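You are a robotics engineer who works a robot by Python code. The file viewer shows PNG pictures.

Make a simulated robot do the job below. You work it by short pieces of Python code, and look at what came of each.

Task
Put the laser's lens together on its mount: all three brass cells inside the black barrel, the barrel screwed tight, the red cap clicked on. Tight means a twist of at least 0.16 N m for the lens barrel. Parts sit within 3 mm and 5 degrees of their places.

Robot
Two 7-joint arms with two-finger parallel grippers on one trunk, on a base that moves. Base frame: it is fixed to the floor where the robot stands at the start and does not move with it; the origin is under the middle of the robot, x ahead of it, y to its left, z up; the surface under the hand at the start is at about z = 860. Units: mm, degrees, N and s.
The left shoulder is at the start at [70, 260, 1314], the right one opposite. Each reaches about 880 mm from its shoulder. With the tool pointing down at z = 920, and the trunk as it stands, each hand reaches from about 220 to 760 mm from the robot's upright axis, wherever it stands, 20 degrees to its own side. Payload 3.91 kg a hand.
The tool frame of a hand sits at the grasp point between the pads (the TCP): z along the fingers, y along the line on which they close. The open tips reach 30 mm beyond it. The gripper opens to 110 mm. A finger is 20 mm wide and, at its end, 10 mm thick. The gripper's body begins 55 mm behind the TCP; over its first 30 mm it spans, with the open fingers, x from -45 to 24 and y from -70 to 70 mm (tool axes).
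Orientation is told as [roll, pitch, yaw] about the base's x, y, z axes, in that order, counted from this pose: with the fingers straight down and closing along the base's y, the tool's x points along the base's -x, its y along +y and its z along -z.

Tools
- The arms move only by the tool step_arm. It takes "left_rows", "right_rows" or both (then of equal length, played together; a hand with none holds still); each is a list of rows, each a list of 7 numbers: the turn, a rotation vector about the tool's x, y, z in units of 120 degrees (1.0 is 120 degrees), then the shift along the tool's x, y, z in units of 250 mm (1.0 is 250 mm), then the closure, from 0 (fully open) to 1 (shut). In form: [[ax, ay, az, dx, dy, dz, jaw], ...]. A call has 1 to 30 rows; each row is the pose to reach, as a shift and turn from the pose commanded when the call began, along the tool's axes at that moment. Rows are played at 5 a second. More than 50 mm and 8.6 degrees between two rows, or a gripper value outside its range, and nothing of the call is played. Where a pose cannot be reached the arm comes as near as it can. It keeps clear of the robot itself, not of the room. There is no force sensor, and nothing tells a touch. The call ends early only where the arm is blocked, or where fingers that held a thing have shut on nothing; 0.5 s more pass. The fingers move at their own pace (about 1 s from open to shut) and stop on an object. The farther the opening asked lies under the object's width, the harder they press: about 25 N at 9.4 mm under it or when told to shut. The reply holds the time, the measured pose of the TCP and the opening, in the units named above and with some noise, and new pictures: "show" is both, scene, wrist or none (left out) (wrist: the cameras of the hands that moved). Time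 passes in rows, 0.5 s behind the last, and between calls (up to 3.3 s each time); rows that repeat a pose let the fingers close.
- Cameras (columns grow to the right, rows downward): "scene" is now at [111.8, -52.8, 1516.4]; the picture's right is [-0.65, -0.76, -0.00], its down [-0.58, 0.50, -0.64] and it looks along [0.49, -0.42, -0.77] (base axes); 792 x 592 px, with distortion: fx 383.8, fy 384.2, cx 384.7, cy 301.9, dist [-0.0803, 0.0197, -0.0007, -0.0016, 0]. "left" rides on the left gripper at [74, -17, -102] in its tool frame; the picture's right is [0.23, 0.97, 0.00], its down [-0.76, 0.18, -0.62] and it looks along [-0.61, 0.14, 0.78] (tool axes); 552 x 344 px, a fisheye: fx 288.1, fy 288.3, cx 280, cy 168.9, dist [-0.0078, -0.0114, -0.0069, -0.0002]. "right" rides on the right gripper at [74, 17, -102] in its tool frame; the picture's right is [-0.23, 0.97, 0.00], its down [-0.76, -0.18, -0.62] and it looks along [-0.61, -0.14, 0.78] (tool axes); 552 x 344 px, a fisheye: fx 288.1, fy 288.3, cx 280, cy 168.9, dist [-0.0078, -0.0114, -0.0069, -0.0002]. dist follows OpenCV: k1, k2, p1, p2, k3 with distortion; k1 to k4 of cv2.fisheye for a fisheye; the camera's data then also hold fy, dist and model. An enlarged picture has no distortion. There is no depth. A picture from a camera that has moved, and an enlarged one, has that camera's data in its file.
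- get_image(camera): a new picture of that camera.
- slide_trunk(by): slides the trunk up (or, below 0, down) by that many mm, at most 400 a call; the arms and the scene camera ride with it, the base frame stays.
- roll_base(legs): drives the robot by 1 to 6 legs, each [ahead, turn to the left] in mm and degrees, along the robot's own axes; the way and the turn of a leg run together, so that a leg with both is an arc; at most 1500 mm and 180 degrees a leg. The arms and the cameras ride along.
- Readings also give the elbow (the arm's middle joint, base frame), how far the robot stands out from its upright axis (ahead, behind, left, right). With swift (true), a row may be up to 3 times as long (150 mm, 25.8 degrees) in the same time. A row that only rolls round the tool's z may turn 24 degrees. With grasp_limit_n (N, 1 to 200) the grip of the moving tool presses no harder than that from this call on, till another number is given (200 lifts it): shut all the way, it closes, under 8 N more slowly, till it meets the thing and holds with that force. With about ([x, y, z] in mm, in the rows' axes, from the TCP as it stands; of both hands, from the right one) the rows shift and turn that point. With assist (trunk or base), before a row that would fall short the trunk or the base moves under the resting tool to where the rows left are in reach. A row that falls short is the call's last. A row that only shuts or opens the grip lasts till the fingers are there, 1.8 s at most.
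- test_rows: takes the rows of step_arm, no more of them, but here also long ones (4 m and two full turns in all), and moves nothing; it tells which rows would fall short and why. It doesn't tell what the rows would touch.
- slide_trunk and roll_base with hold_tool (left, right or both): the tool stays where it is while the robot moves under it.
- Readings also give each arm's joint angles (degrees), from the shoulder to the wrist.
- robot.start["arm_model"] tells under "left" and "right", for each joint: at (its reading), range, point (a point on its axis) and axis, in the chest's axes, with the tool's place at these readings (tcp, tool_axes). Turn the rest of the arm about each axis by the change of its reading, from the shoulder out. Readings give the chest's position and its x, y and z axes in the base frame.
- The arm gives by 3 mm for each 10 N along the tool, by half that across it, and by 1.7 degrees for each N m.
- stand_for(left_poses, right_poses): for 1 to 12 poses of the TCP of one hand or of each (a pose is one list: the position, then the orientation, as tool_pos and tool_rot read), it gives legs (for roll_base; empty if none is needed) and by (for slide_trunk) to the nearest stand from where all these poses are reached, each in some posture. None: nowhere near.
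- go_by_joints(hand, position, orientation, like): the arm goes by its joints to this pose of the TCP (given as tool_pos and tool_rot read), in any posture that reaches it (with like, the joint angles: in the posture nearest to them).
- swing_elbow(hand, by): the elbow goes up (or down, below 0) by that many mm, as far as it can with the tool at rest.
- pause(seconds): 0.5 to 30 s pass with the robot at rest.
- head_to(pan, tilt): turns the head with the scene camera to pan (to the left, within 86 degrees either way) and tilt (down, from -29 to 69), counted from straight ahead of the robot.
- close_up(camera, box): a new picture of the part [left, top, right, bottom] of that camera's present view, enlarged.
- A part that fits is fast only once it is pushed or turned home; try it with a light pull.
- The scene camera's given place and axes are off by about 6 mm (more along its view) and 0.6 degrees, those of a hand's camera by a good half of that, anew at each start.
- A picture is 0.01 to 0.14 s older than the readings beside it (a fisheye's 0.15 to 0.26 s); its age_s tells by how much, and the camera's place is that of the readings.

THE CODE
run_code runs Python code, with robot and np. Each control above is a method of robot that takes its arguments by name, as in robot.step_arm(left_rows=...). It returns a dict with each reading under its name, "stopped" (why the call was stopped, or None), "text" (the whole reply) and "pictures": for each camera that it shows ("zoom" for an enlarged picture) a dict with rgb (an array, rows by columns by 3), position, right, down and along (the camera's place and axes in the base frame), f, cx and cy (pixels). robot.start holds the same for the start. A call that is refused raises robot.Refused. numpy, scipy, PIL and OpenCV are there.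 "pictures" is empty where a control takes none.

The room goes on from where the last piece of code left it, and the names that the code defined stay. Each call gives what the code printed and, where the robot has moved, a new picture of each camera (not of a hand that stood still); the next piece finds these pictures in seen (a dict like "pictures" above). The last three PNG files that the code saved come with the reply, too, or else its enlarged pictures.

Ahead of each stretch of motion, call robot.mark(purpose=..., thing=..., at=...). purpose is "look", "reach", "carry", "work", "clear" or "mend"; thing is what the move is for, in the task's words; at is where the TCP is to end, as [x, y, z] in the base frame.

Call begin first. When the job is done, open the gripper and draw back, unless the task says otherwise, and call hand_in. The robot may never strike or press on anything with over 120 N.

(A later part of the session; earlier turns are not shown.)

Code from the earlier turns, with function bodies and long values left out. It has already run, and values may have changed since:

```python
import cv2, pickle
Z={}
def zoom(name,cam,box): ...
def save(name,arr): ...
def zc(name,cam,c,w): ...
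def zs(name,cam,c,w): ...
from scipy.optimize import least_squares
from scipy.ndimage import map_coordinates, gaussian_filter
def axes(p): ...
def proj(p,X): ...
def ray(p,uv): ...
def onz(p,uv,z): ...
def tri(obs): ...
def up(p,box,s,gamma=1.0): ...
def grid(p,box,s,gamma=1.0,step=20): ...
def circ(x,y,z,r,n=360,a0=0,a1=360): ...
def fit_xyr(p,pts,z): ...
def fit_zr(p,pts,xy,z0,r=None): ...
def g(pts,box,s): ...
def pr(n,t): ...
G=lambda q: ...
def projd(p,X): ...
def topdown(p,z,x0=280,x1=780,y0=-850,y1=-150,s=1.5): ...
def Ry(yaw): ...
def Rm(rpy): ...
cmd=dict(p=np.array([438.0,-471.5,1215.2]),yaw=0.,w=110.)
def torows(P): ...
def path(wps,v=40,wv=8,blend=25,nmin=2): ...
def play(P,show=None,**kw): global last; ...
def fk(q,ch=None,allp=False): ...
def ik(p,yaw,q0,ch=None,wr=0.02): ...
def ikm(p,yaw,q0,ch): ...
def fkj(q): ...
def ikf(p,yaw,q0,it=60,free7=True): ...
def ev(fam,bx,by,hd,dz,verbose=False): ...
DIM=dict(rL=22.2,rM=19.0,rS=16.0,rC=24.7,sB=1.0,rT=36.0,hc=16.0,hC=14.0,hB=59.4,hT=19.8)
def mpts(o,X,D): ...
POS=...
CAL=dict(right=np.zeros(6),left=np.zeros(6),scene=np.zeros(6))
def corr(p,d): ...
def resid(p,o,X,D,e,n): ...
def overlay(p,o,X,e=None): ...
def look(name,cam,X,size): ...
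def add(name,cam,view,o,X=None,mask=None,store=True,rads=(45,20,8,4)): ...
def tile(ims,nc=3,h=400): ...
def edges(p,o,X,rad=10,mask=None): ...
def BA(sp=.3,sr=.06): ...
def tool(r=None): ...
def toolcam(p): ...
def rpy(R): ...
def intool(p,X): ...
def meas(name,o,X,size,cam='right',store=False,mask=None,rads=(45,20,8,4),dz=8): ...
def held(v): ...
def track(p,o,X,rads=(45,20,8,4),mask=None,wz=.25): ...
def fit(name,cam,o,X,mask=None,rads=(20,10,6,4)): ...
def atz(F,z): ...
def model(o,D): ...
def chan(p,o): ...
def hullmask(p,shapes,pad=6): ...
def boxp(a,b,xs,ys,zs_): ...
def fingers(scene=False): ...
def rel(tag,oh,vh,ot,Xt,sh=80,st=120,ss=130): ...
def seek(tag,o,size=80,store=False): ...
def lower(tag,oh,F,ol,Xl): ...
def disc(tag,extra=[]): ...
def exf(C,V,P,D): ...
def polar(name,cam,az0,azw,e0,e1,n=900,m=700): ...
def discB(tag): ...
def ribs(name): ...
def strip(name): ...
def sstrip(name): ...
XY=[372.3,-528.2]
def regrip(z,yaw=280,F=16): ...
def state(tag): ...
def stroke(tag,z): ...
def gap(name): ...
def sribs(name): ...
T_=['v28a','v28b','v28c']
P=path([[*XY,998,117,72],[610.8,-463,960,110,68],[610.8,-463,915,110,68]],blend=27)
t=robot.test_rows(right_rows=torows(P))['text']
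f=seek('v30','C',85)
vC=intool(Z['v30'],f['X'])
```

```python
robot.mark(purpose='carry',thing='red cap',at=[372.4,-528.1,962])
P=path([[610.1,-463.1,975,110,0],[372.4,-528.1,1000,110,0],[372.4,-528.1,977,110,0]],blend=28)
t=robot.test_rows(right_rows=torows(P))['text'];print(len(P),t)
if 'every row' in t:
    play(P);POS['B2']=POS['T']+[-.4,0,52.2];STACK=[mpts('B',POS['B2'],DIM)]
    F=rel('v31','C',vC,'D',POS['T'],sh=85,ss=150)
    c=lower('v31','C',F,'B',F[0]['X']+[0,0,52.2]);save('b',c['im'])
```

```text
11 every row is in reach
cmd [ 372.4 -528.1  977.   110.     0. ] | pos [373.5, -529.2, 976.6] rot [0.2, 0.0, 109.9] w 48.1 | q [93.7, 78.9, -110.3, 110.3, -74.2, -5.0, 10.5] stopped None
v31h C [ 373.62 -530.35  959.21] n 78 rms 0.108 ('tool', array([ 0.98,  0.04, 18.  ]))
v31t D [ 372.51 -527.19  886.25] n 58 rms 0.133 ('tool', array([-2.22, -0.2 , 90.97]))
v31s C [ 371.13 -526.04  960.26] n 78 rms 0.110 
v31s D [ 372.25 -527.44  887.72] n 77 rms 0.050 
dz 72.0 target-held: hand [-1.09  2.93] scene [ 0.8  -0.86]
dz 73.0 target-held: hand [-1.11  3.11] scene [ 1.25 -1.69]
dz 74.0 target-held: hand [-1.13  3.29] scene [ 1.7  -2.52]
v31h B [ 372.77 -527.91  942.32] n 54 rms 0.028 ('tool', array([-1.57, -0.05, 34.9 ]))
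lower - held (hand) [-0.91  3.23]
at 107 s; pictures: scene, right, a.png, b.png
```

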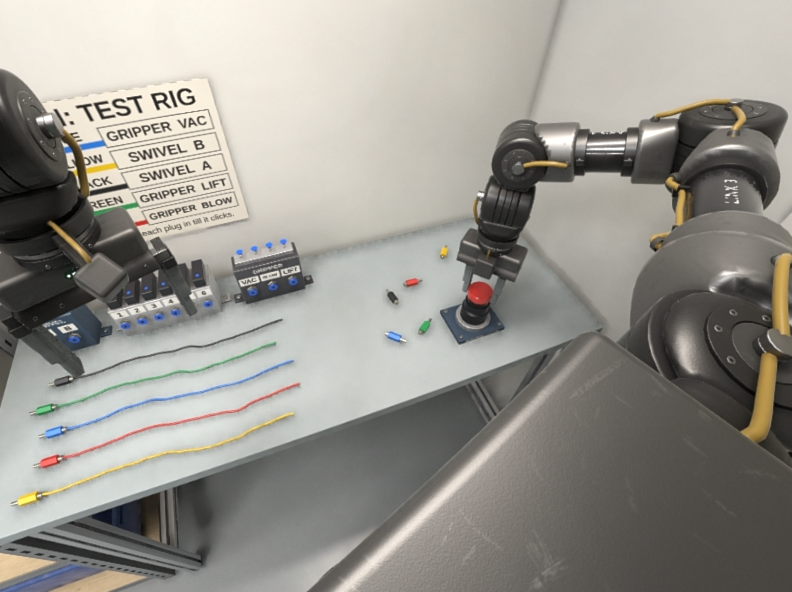

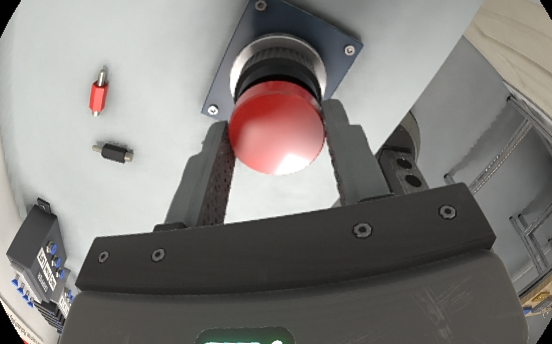

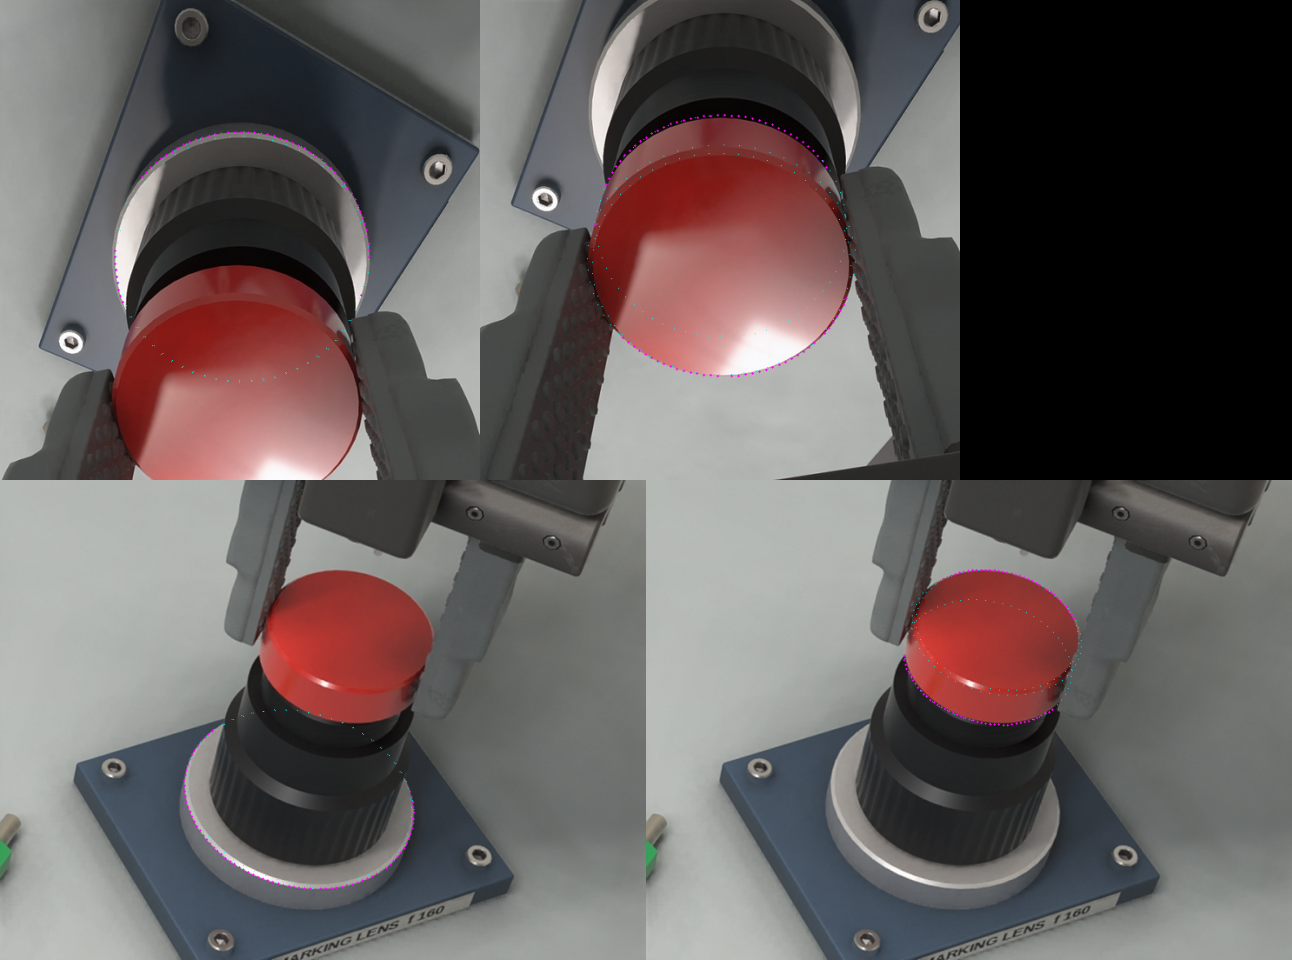

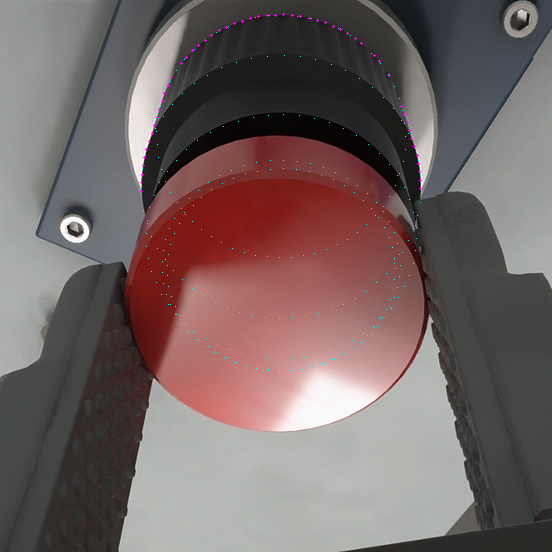

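```python
def unwrap(p,xy,r,zs_,half=70):
    a0=np.arctan2(*(p['position'][:2]-xy)[::-1]);t=a0+np.radians(np.arange(-half,half,.25));T_,Z_=np.meshgrid(t,zs_)
    X=np.stack([xy[0]+r*np.cos(T_).ravel(),xy[1]+r*np.sin(T_).ravel(),Z_.ravel()],1);uv=proj(p,X).astype(np.float32)
    return cv2.remap(p['rgb'],uv[:,0].reshape(T_.shape),uv[:,1].reshape(T_.shape),cv2.INTER_CUBIC)
def arcedge(p,X,r,ch,half=60,rad=8,sign=0):
    a0=np.degrees(np.arctan2(*(p['position'][:2]-X[:2])[::-1]));q=proj(p,circ(*X,r,50,a0-half,a0+half));t=np.gradient(q,axis=0);n=np.stack([t[:,1],-t[:,0]],1);n/=np.linalg.norm(n,axis=1)[:,None]
    n*=np.sign(((q-proj(p,X))*n).sum(1))[:,None];k=np.arange(-rad,rad+.01,.1);S=q[:,None]+n[:,None]*k[None,:,None]
    gr=np.gradient(map_coordinates(gaussian_filter(ch.astype(float),1.),[S[...,1],S[...,0]],order=3),axis=1);gr=np.abs(gr) if sign==0 else gr*sign
    return q+n*k[gr.argmax(1)][:,None]
def cres(p,e,X,r): return np.linalg.norm(np.array([onz(p,u,X[2]) for u in e])[:,:2]-X[:2],axis=1)-r
def capalign(tag):
    look(tag+'H','right',held(vC)-[0,0,18],70);look(tag+'S','scene',POS['B2'],70)
    ph,ps=corr(Z[tag+'H'],CAL['right']),corr(Z[tag+'S'],CAL['scene'])
    Xs=np.array([372.4,-527.7,POS['B2'][2]-10.8]);d=held(vC)-[0,0,14.05]-Xs;x=np.r_[Xs[:2],Xs[:2],d]
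    for rad in (14,6,3):
        Sh,Ss,d=np.r_[x[:2],Xs[2]],np.r_[x[2:4],Xs[2]],x[4:]
        E=[arcedge(ph,Sh,25,ph['rgb'][...,1],45,rad,1),arcedge(ph,Sh+d,24.55,ph['rgb'][...,0].astype(float),55,rad,-1),arcedge(ps,Ss,25,ps['rgb'][...,1],65,rad,1),arcedge(ps,Ss+d,24.55,ps['rgb'][...,0].astype(float),70,rad,-1)]
        def f(x):
            Sh,Ss,d=np.r_[x[:2],Xs[2]],np.r_[x[2:4],Xs[2]],x[4:]
            return np.r_[cres(ph,E[0],Sh,25),cres(ph,E[1],Sh+d,24.55),cres(ps,E[2],Ss,25),cres(ps,E[3],Ss+d,24.55)]
        s=least_squares(f,x,loss='soft_l1',f_scale=.05);x=s.x
    print('shoulder',x[:4],'cap rim - shoulder',x[4:],'med res',np.median(np.abs(s.fun)))
    ims=[]
    for p,es in ((ph,E[:2]),(ps,E[2:])):
        a=(255*(p['rgb']/255)**.55).astype(np.uint8)
        for u in np.vstack(es): cv2.circle(a,(int(round(u[0])),int(round(u[1]))),0,(0,255,255),-1)
        ims.append(a)
    save('a',tile(ims,2,640));return x[4:]
d=capalign('v31')
```

```text
shoulder [ 372.76 -527.25  372.03 -527.79] cap rim - shoulder [ 0.75 -1.65 13.94] med res 0.022793689752298008
at 107 s; pictures: a.png
```

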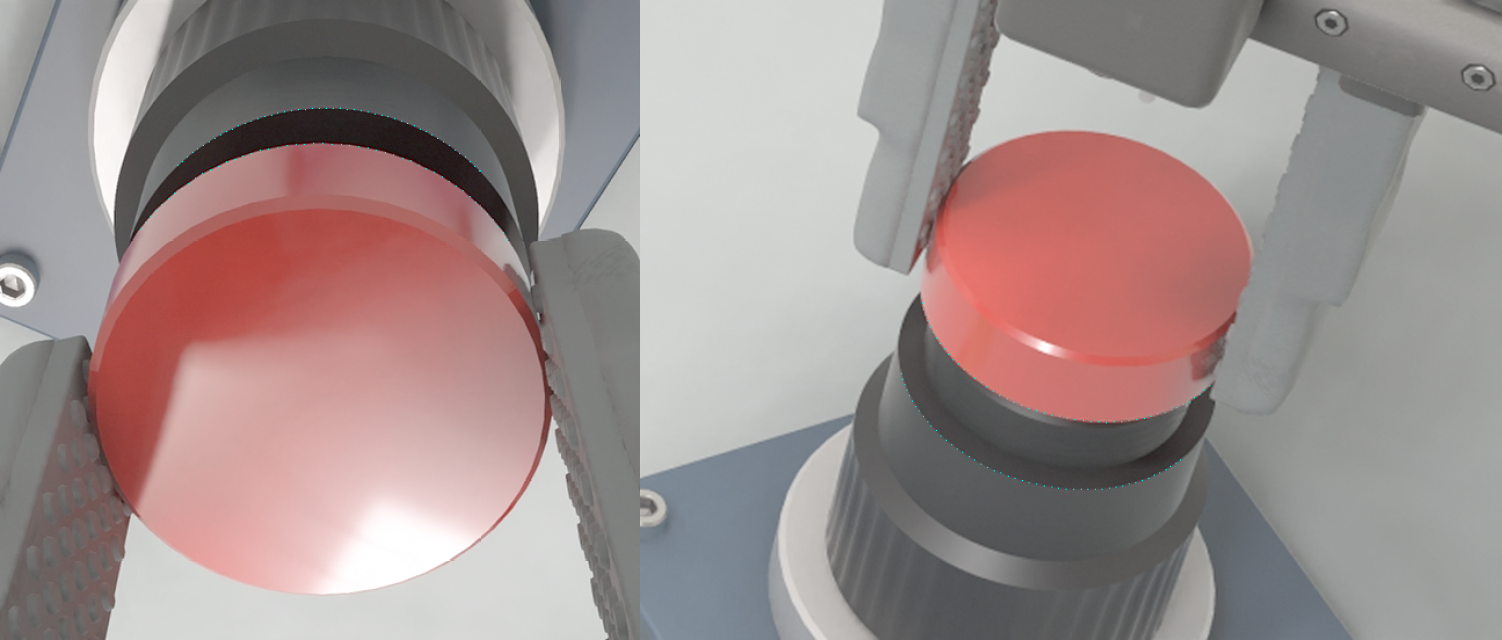

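```python
play(path([[371.7,-526.6,975.5,110,0],[371.8,-526.8,962,110,0]],v=4,blend=1))
d=capalign('v32')
```

```text
cmd [ 371.8 -526.8  962.   110.     0. ] | pos [372.0, -527.9, 963.8] rot [0.1, 0.1, 109.9] w 48.1 | q [91.6, 78.4, -110.9, 109.7, -71.8, -6.1, 10.3] stopped None
shoulder [ 373.1  -527.8   372.22 -527.88] cap rim - shoulder [-0.32  0.4   1.13] med res 0.016611675785366486
at 109 s; pictures: scene, right, a.png
```

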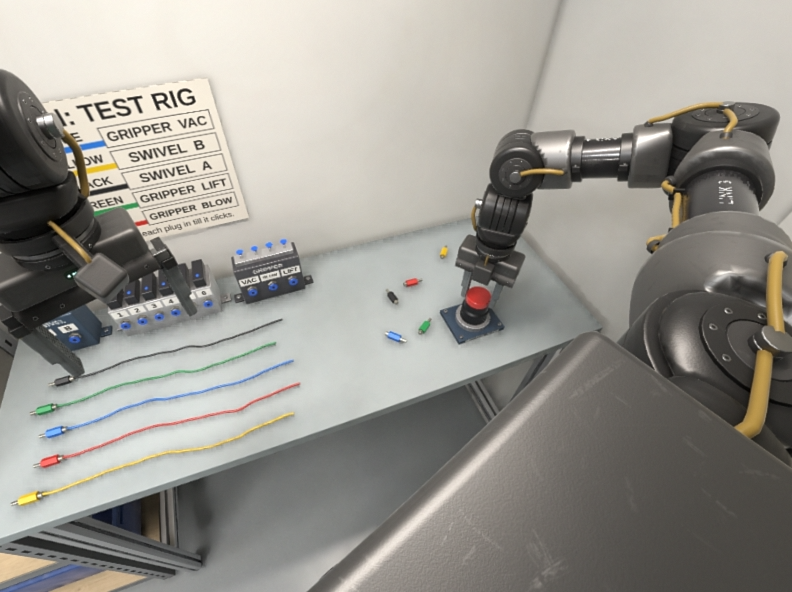

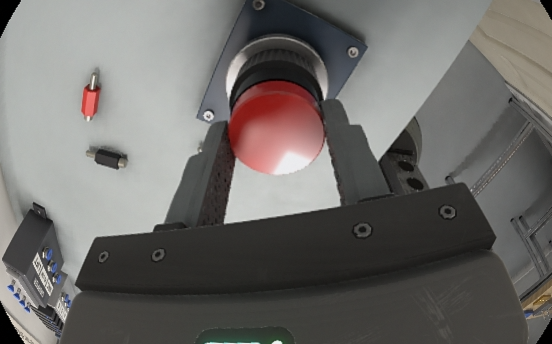

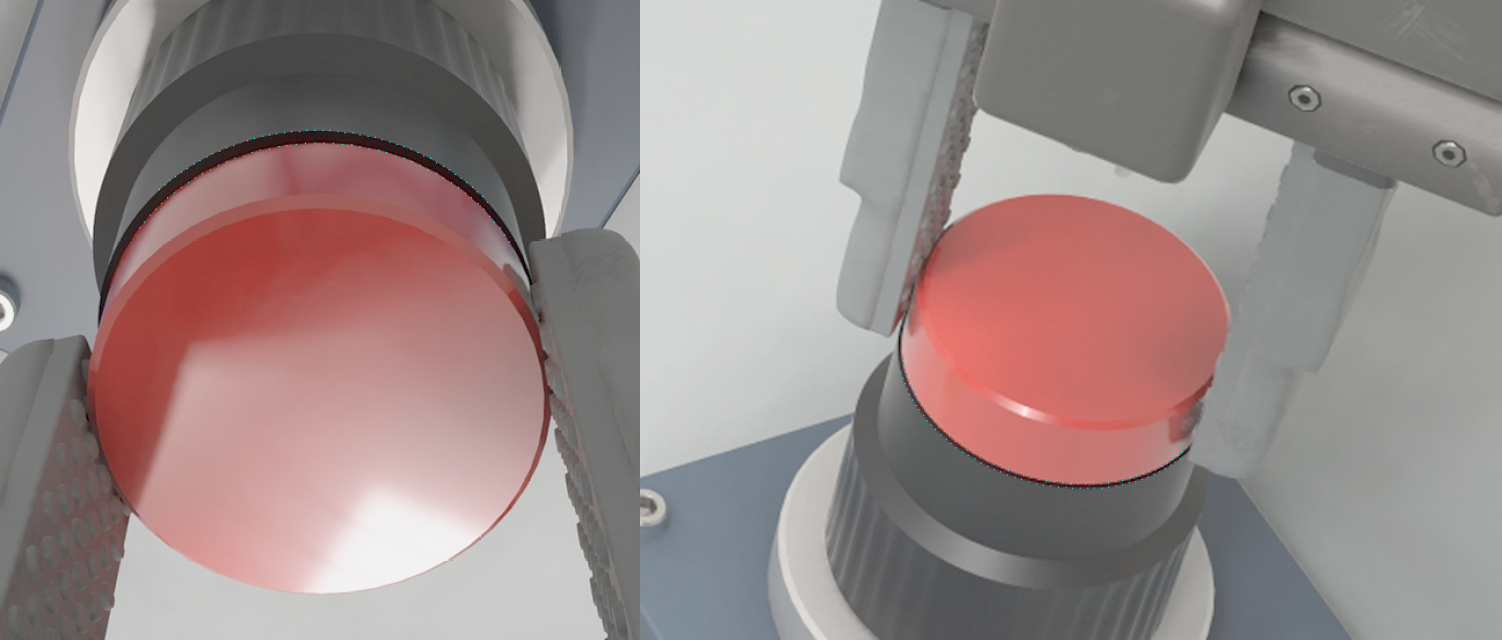

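```python
robot.mark(purpose='work',thing='red cap',at=[372.1,-527.2,963])
play(path([[372.1,-527.2,956,110,0]],v=3))
d=capalign('v33');print(toolcam(Z['v33H'])[0],toolcam(Z['v32H'])[0])
```

```text
cmd [ 372.1 -527.2  956.   110.     0. ] | pos [372.3, -527.2, 961.4] rot [0.1, 0.2, 110.0] w 48.2 | q [91.1, 78.1, -110.9, 109.2, -71.3, -6.3, 9.9] stopped None
shoulder [ 372.66 -527.45  372.14 -527.57] cap rim - shoulder [-0.01  0.03  0.24] med res 0.012344975457395435
[ 372.3  -527.04  961.02] [ 372.46 -527.45  963.11]
at 110 s; pictures: scene, a.png
```

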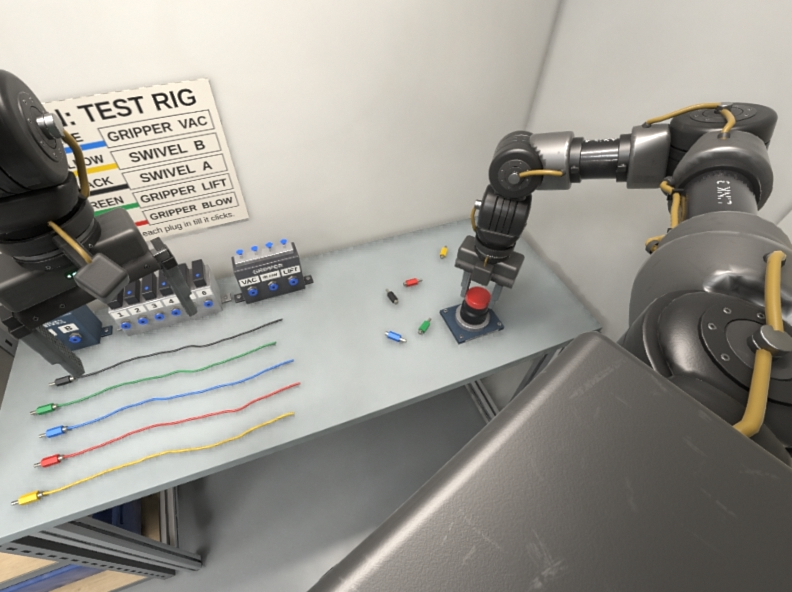

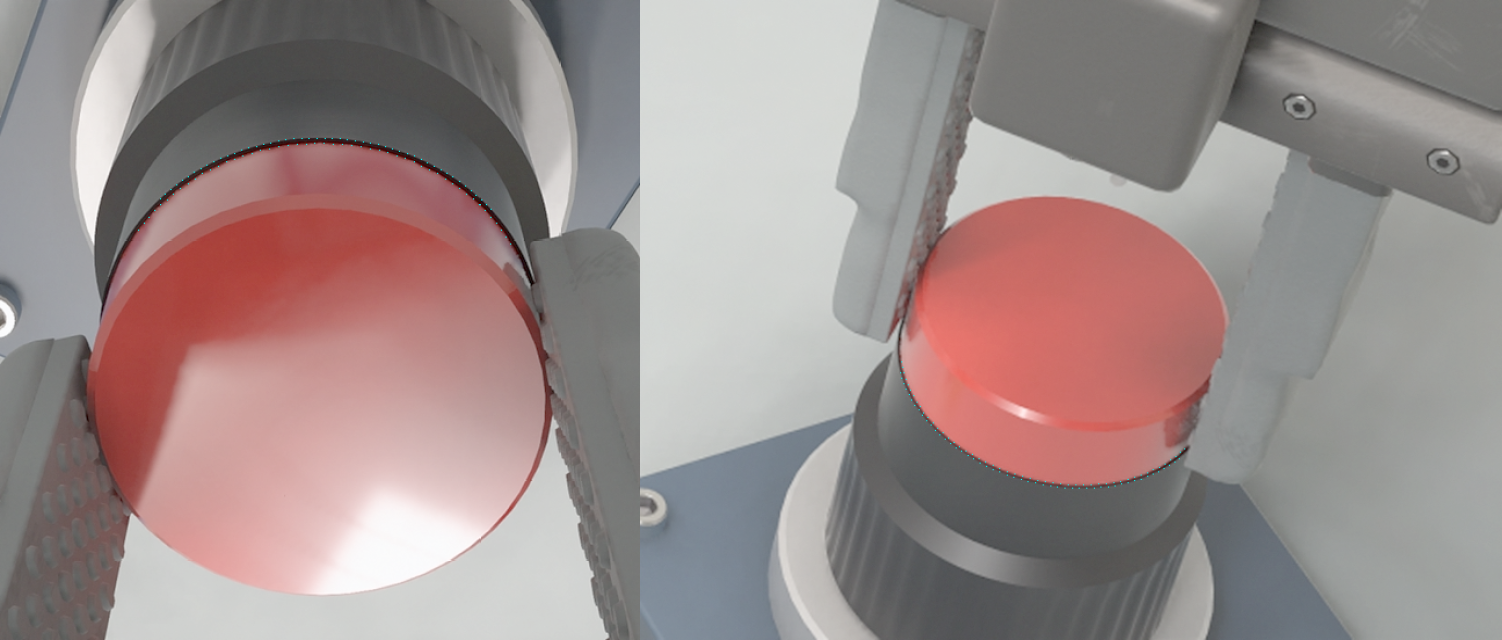

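```python
play(path([[372.1,-527.2,964.6,110,0]],v=4))
d=capalign('v34');print(toolcam(Z['v34H'])[0])
```

```text
cmd [ 372.1 -527.2  964.6  110.     0. ] | pos [371.7, -526.1, 962.3] rot [0.1, -0.2, 110.0] w 47.8 | q [93.9, 78.2, -113.7, 109.6, -71.0, -5.8, 10.3] stopped None
shoulder [ 373.11 -527.88  372.15 -527.81] cap rim - shoulder [ 0.23 -0.04  2.42] med res 0.02105462926916779
[ 373.07 -528.05  964.02]
at 111 s; pictures: scene, a.png
```

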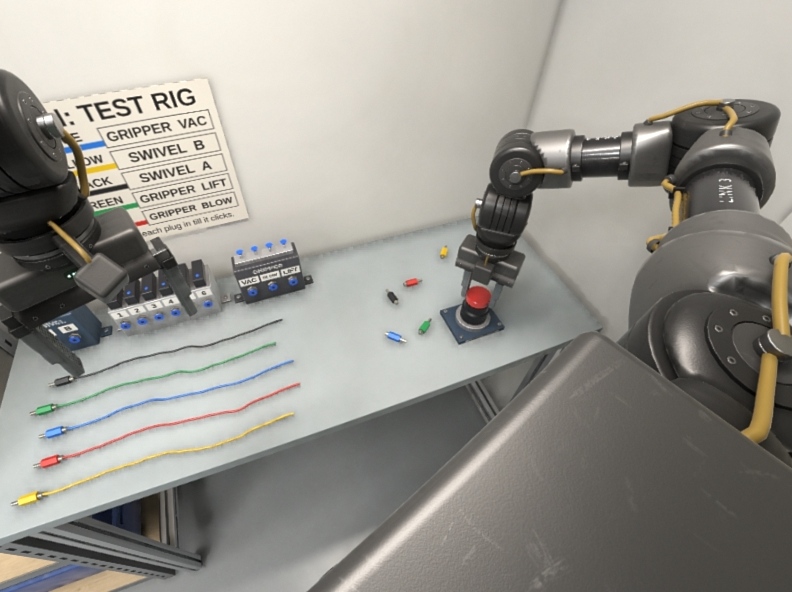

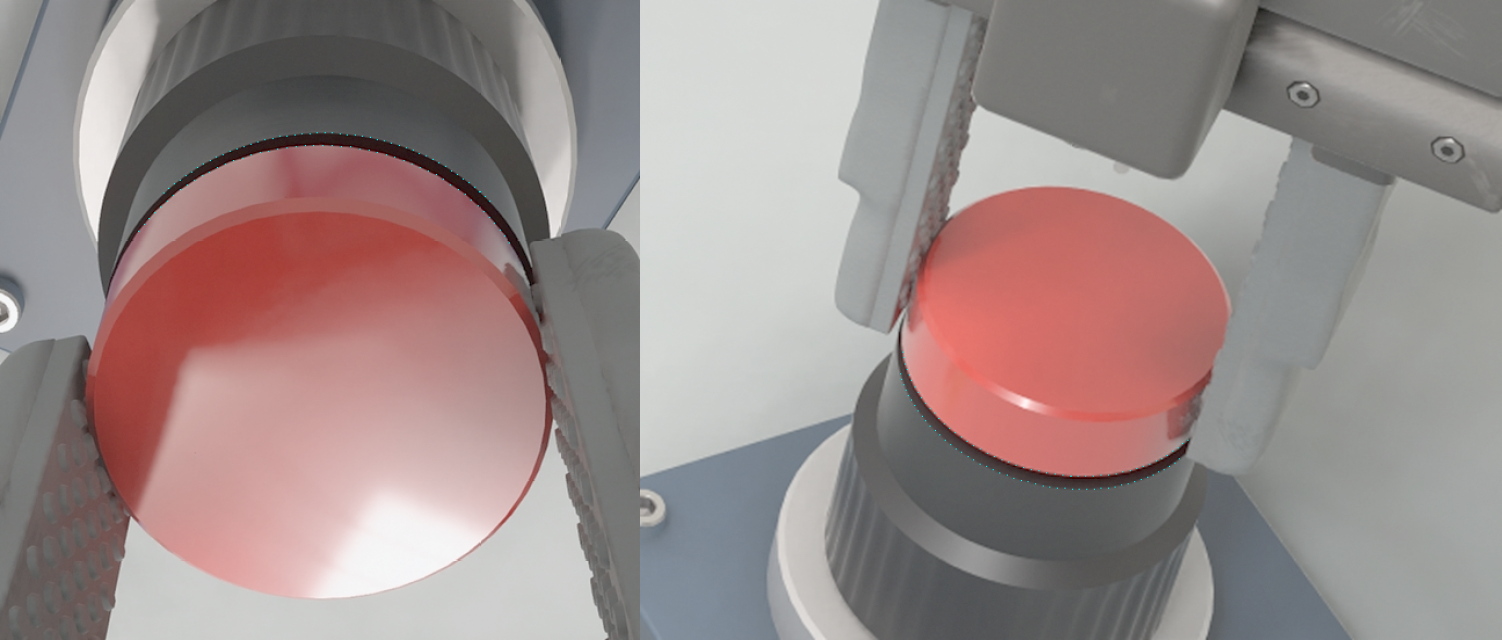

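```python
robot.mark(purpose='work',thing='red cap',at=[372,-527.2,962.5])
play(path([[372.0,-527.2,976.5,110,0]],v=8))
d=capalign('v35')
xy=cmd['p'][:2]-np.clip(d[:2],-1,1)*.7
play(path([[*xy,974,110,0],[*xy,952.5,110,0]],v=4,blend=1))
d=capalign('v36');print(toolcam(Z['v36H'])[0])
```

```text
cmd [ 372.  -527.2  976.5  110.     0. ] | pos [371.3, -527.7, 975.8] rot [0.2, -0.1, 110.0] w 47.8 | q [95.4, 78.8, -112.6, 110.7, -73.5, -5.0, 10.9] stopped None
shoulder [ 373.34 -527.4   372.2  -527.78] cap rim - shoulder [-0.51 -0.59 14.85] med res 0.023647204708897362
cmd [ 372.36 -526.79  952.5   110.      0.  ] | pos [371.8, -527.1, 961.2] rot [0.1, 0.3, 110.1] w 47.8 | q [92.6, 77.9, -113.1, 109.1, -70.5, -6.2, 9.9] stopped None
shoulder [ 372.66 -527.75  372.13 -527.57] cap rim - shoulder [-0.    0.03  0.24] med res 0.01237016689946735
[ 372.25 -527.2   959.99]
at 115 s; pictures: scene, a.png
```

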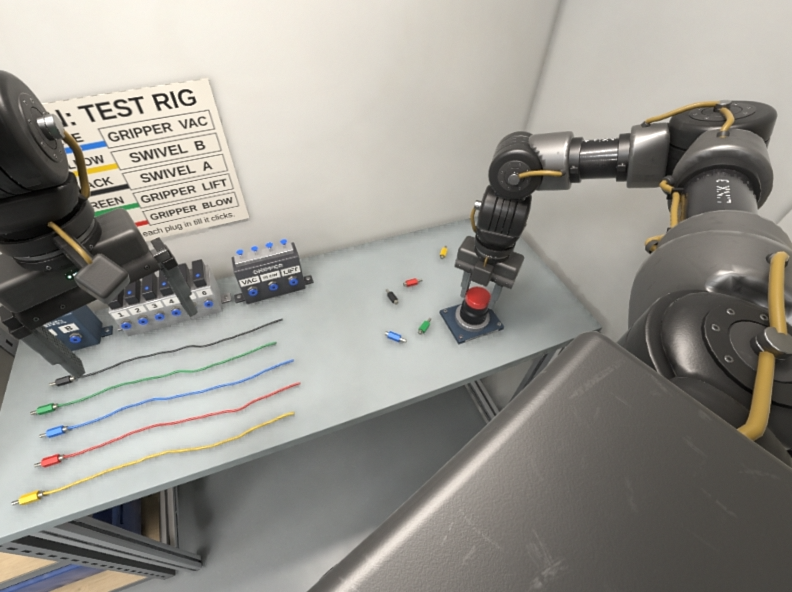

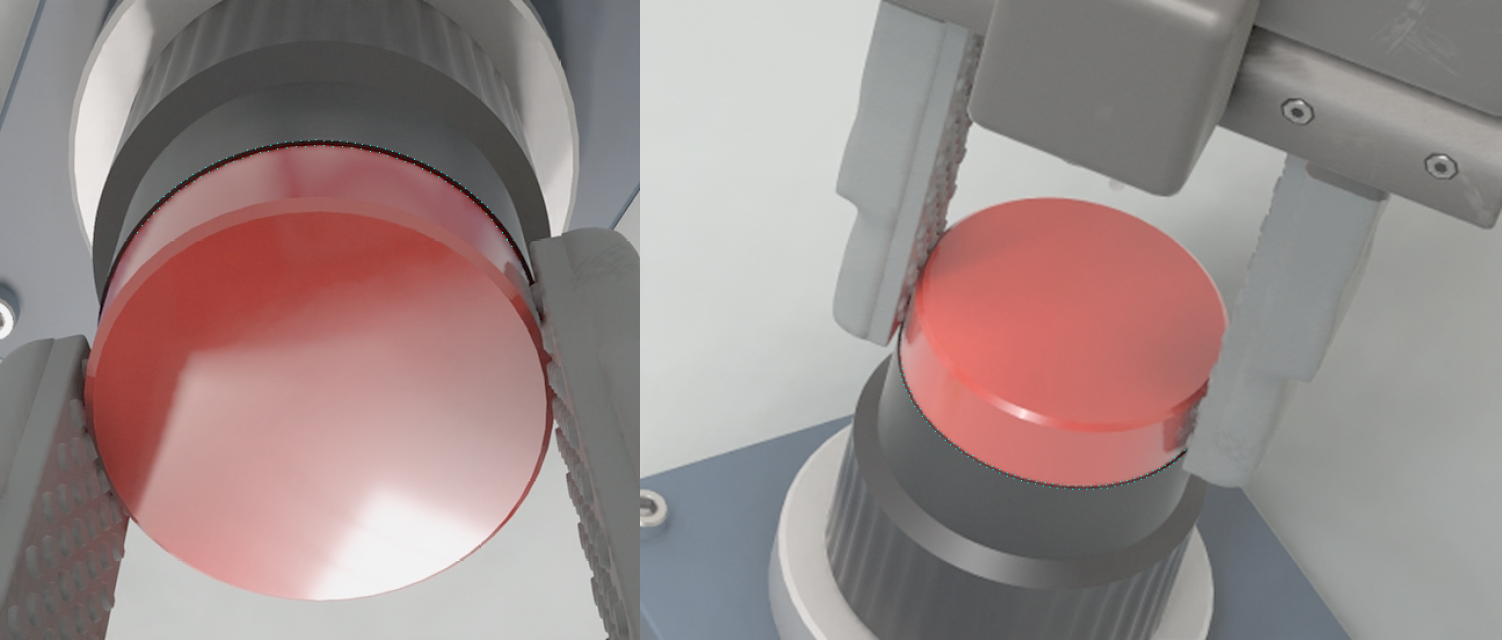

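```python
play(path([[*xy,960.8,110,0]],v=3))
play(path([[*xy,961.8,110,0]],v=.5),grasp_limit_n=1.5)
d=capalign('v37');print(toolcam(Z['v37H'])[0])
```

```text
cmd [ 372.36 -526.79  960.8   110.      0.  ] | pos [371.8, -527.2, 961.3] rot [0.0, 0.1, 110.2] w 47.8 | q [92.7, 78.2, -112.9, 109.5, -70.8, -6.2, 10.1] stopped None
cmd [ 372.36 -526.79  961.8   110.      0.  ] | pos [371.8, -527.2, 961.3] rot [0.0, 0.1, 110.2] w 48.6 | q [92.7, 78.2, -112.8, 109.6, -70.8, -6.2, 10.1] stopped None
shoulder [ 372.42 -526.88  372.13 -527.66] cap rim - shoulder [0.01 0.02 0.25] med res 0.012217625225975581
[ 372.   -526.58  960.41]
at 117 s; pictures: scene, a.png
```

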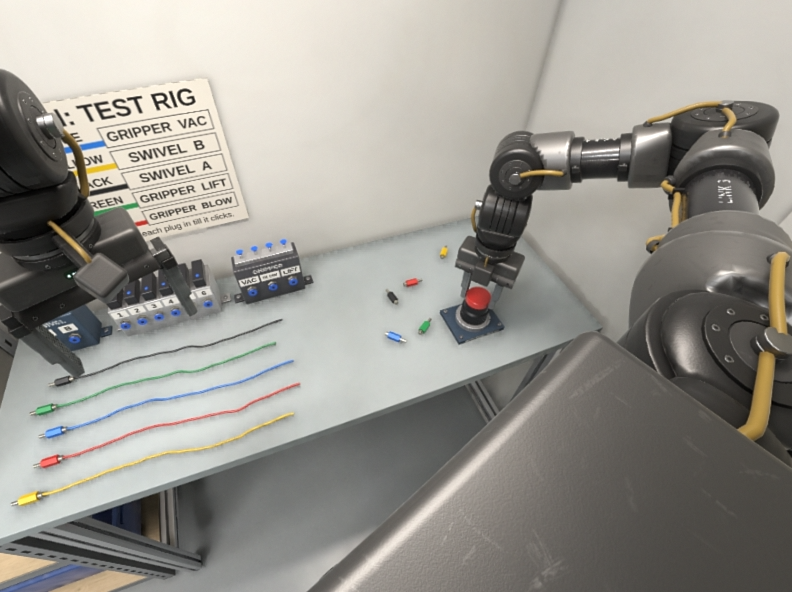

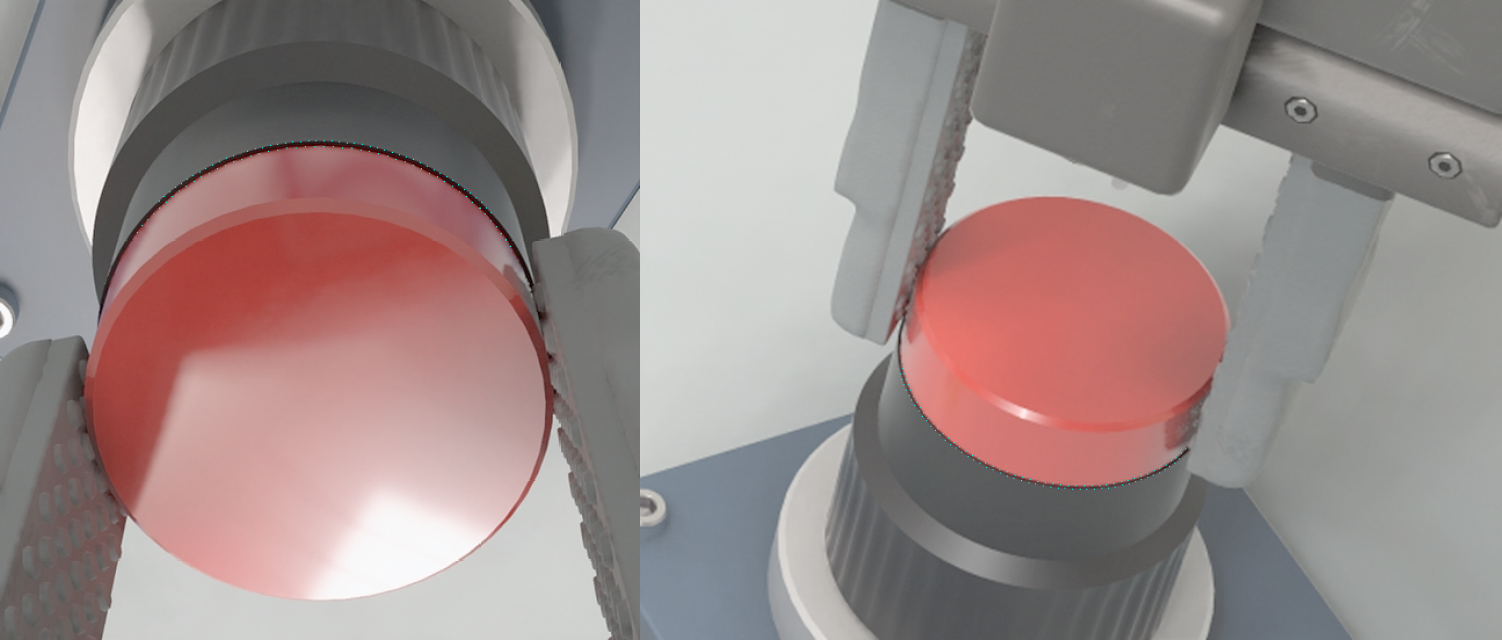

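```python
play(path([[*xy,965.5,110,0]],v=1.5))
vC0=vC.copy();vC=vC0+[0,0,2.5]
d=capalign('v38');print(toolcam(Z['v38H'])[0])
```

```text
cmd [ 372.36 -526.79  965.5   110.      0.  ] | pos [372.9, -527.8, 963.7] rot [0.2, 0.1, 110.3] w 48.5 | q [93.1, 78.3, -112.5, 109.9, -71.5, -6.0, 10.4] stopped None
shoulder [ 372.99 -526.31  372.21 -527.86] cap rim - shoulder [0.   0.02 0.25] med res 0.018565317401103343
[ 372.82 -526.81  963.29]
at 118 s; pictures: scene, right, a.png
```

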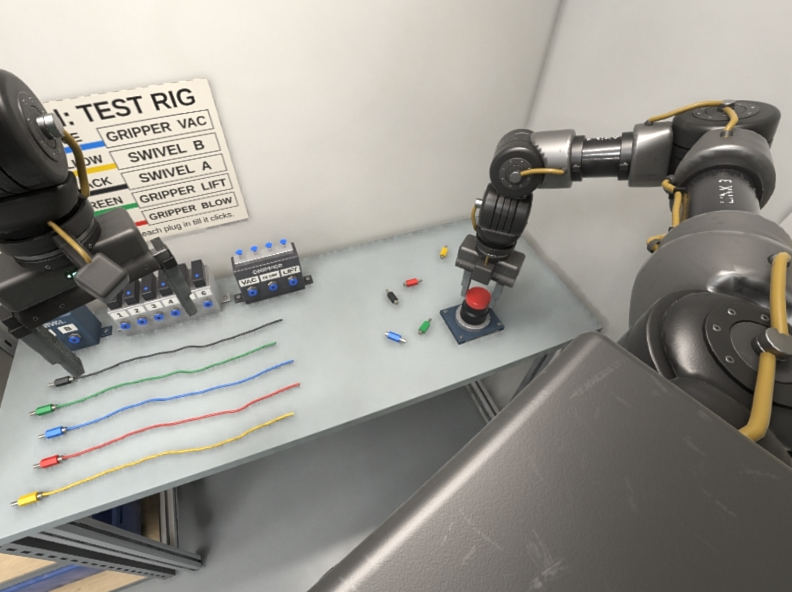

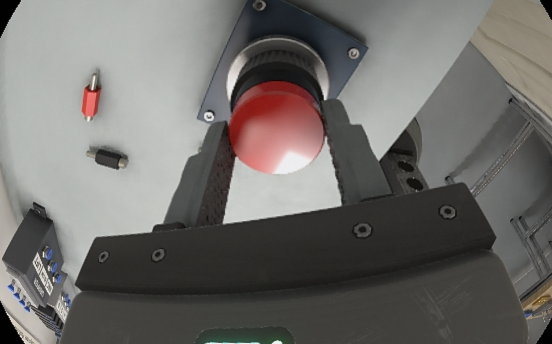

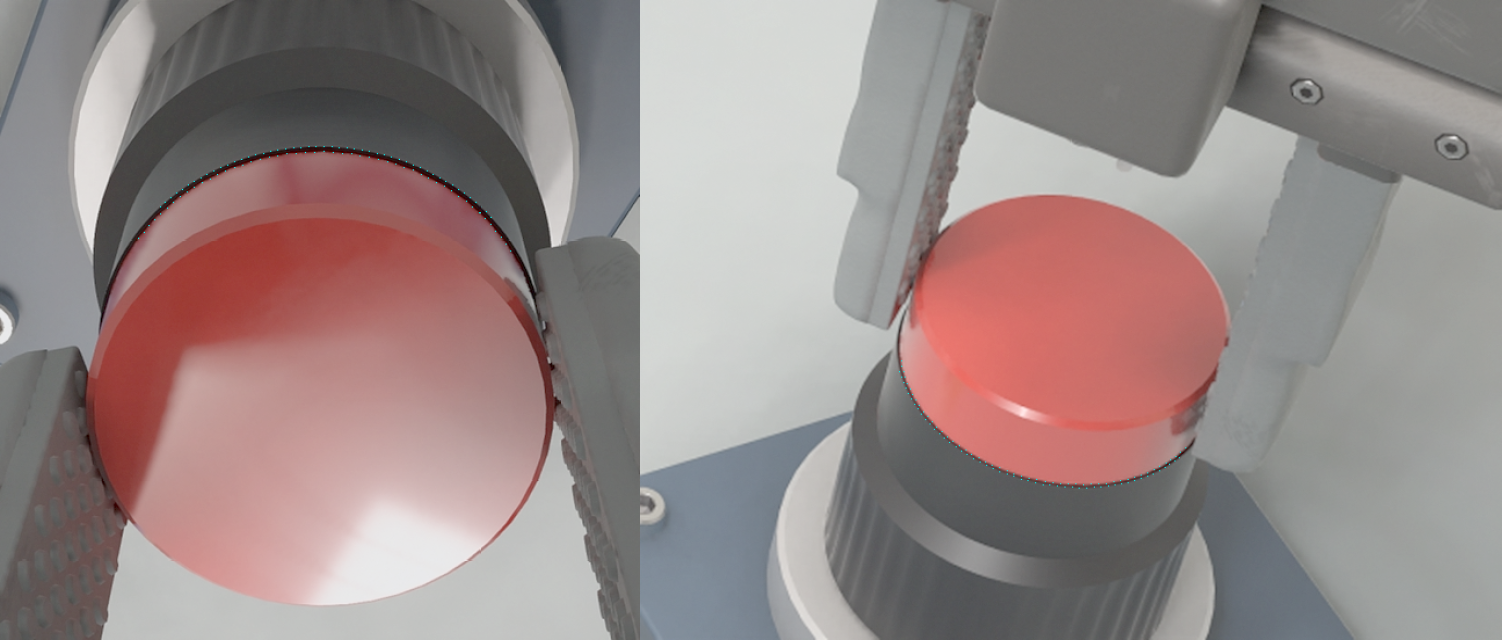

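```python
robot.mark(purpose='clear',thing='red cap',at=[430,-480,1090])
r=play([[*xy,965.5,110,75]])
P=path([[*xy,1015,110,90],[430,-480,1090,110,110]],v=30,blend=20)
t=robot.test_rows(right_rows=torows(P))['text'];print(t)
if r['right_grip_width']>60 and 'every row' in t:
    play(P)
    look('fin','scene',POS['T']+[0,0,22],115);print('barrel gap',gap('fin'))
    zoom('all','scene',[310,225,520,380])
    save('a',255*(Z['fin']['rgb']/255)**.7);save('b',Z['all']['rgb']);save('c',cv2.resize(np.vstack([sribs(n) for n in ('v28cs','fin')]),None,fx=2,fy=2))
```

```text
cmd [ 372.36 -526.79  965.5   110.     75.  ] | pos [372.5, -528.1, 965.3] rot [0.2, 0.1, 110.3] w 74.6 | q [93.1, 78.3, -112.4, 109.9, -71.6, -6.0, 10.4] stopped None
every row is in reach
cmd [ 430. -480. 1090.  110.  110.] | pos [430.2, -479.7, 1090.0] rot [-0.2, 0.0, 110.1] w 108.9 | q [122.5, 66.4, -126.4, 112.0, -79.5, 9.2, 22.3] stopped None
barrel gap 1.34
at 121 s; pictures: scene, right, a.png, b.png, c.png
```

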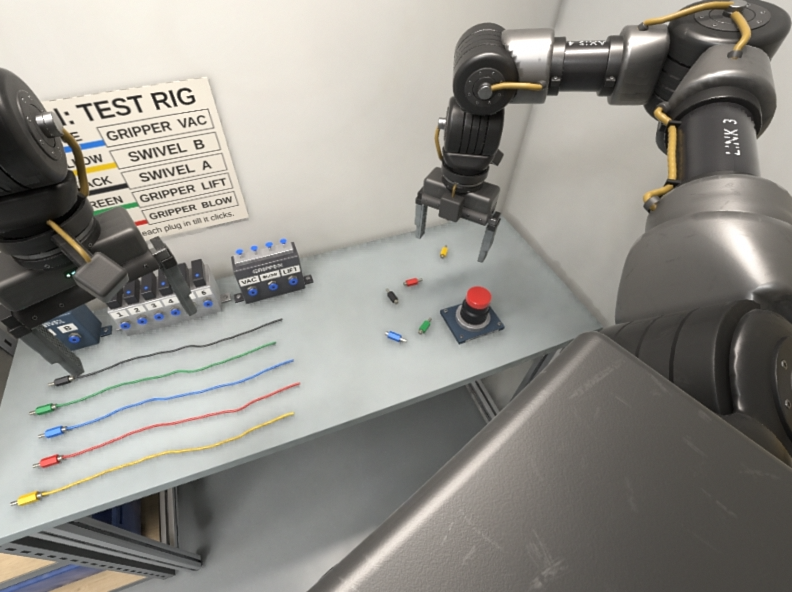

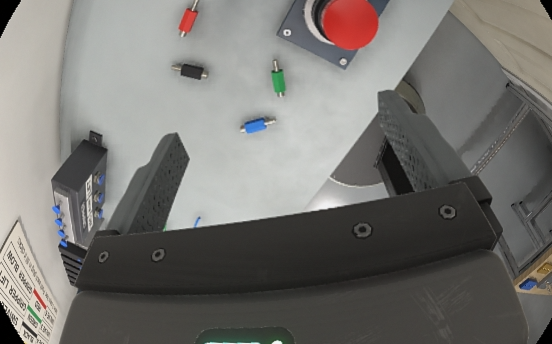

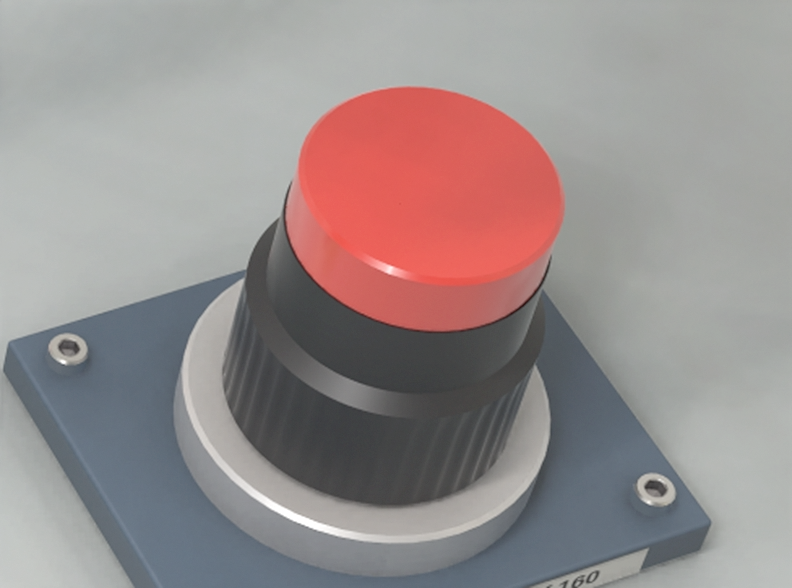

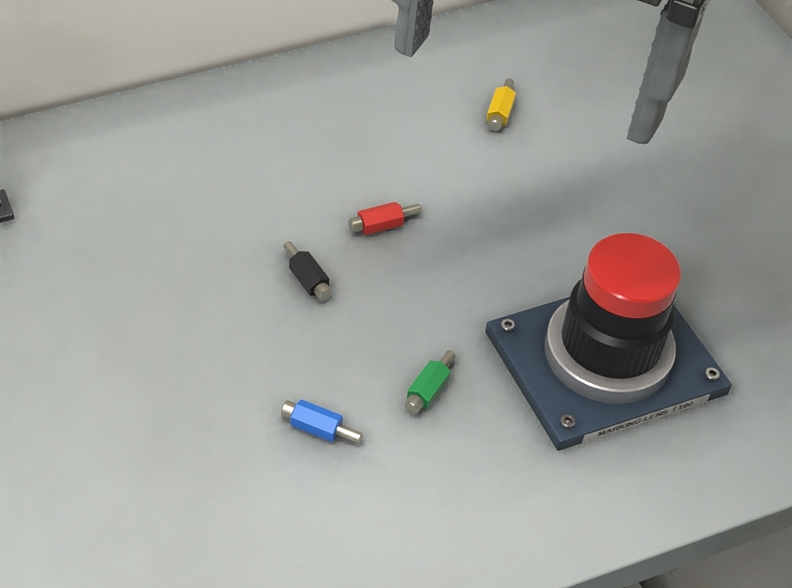

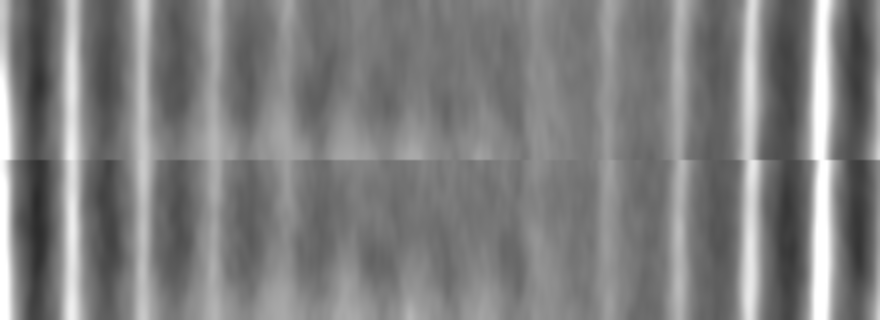

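Request:
hand_in()

```text
Handed in.
```

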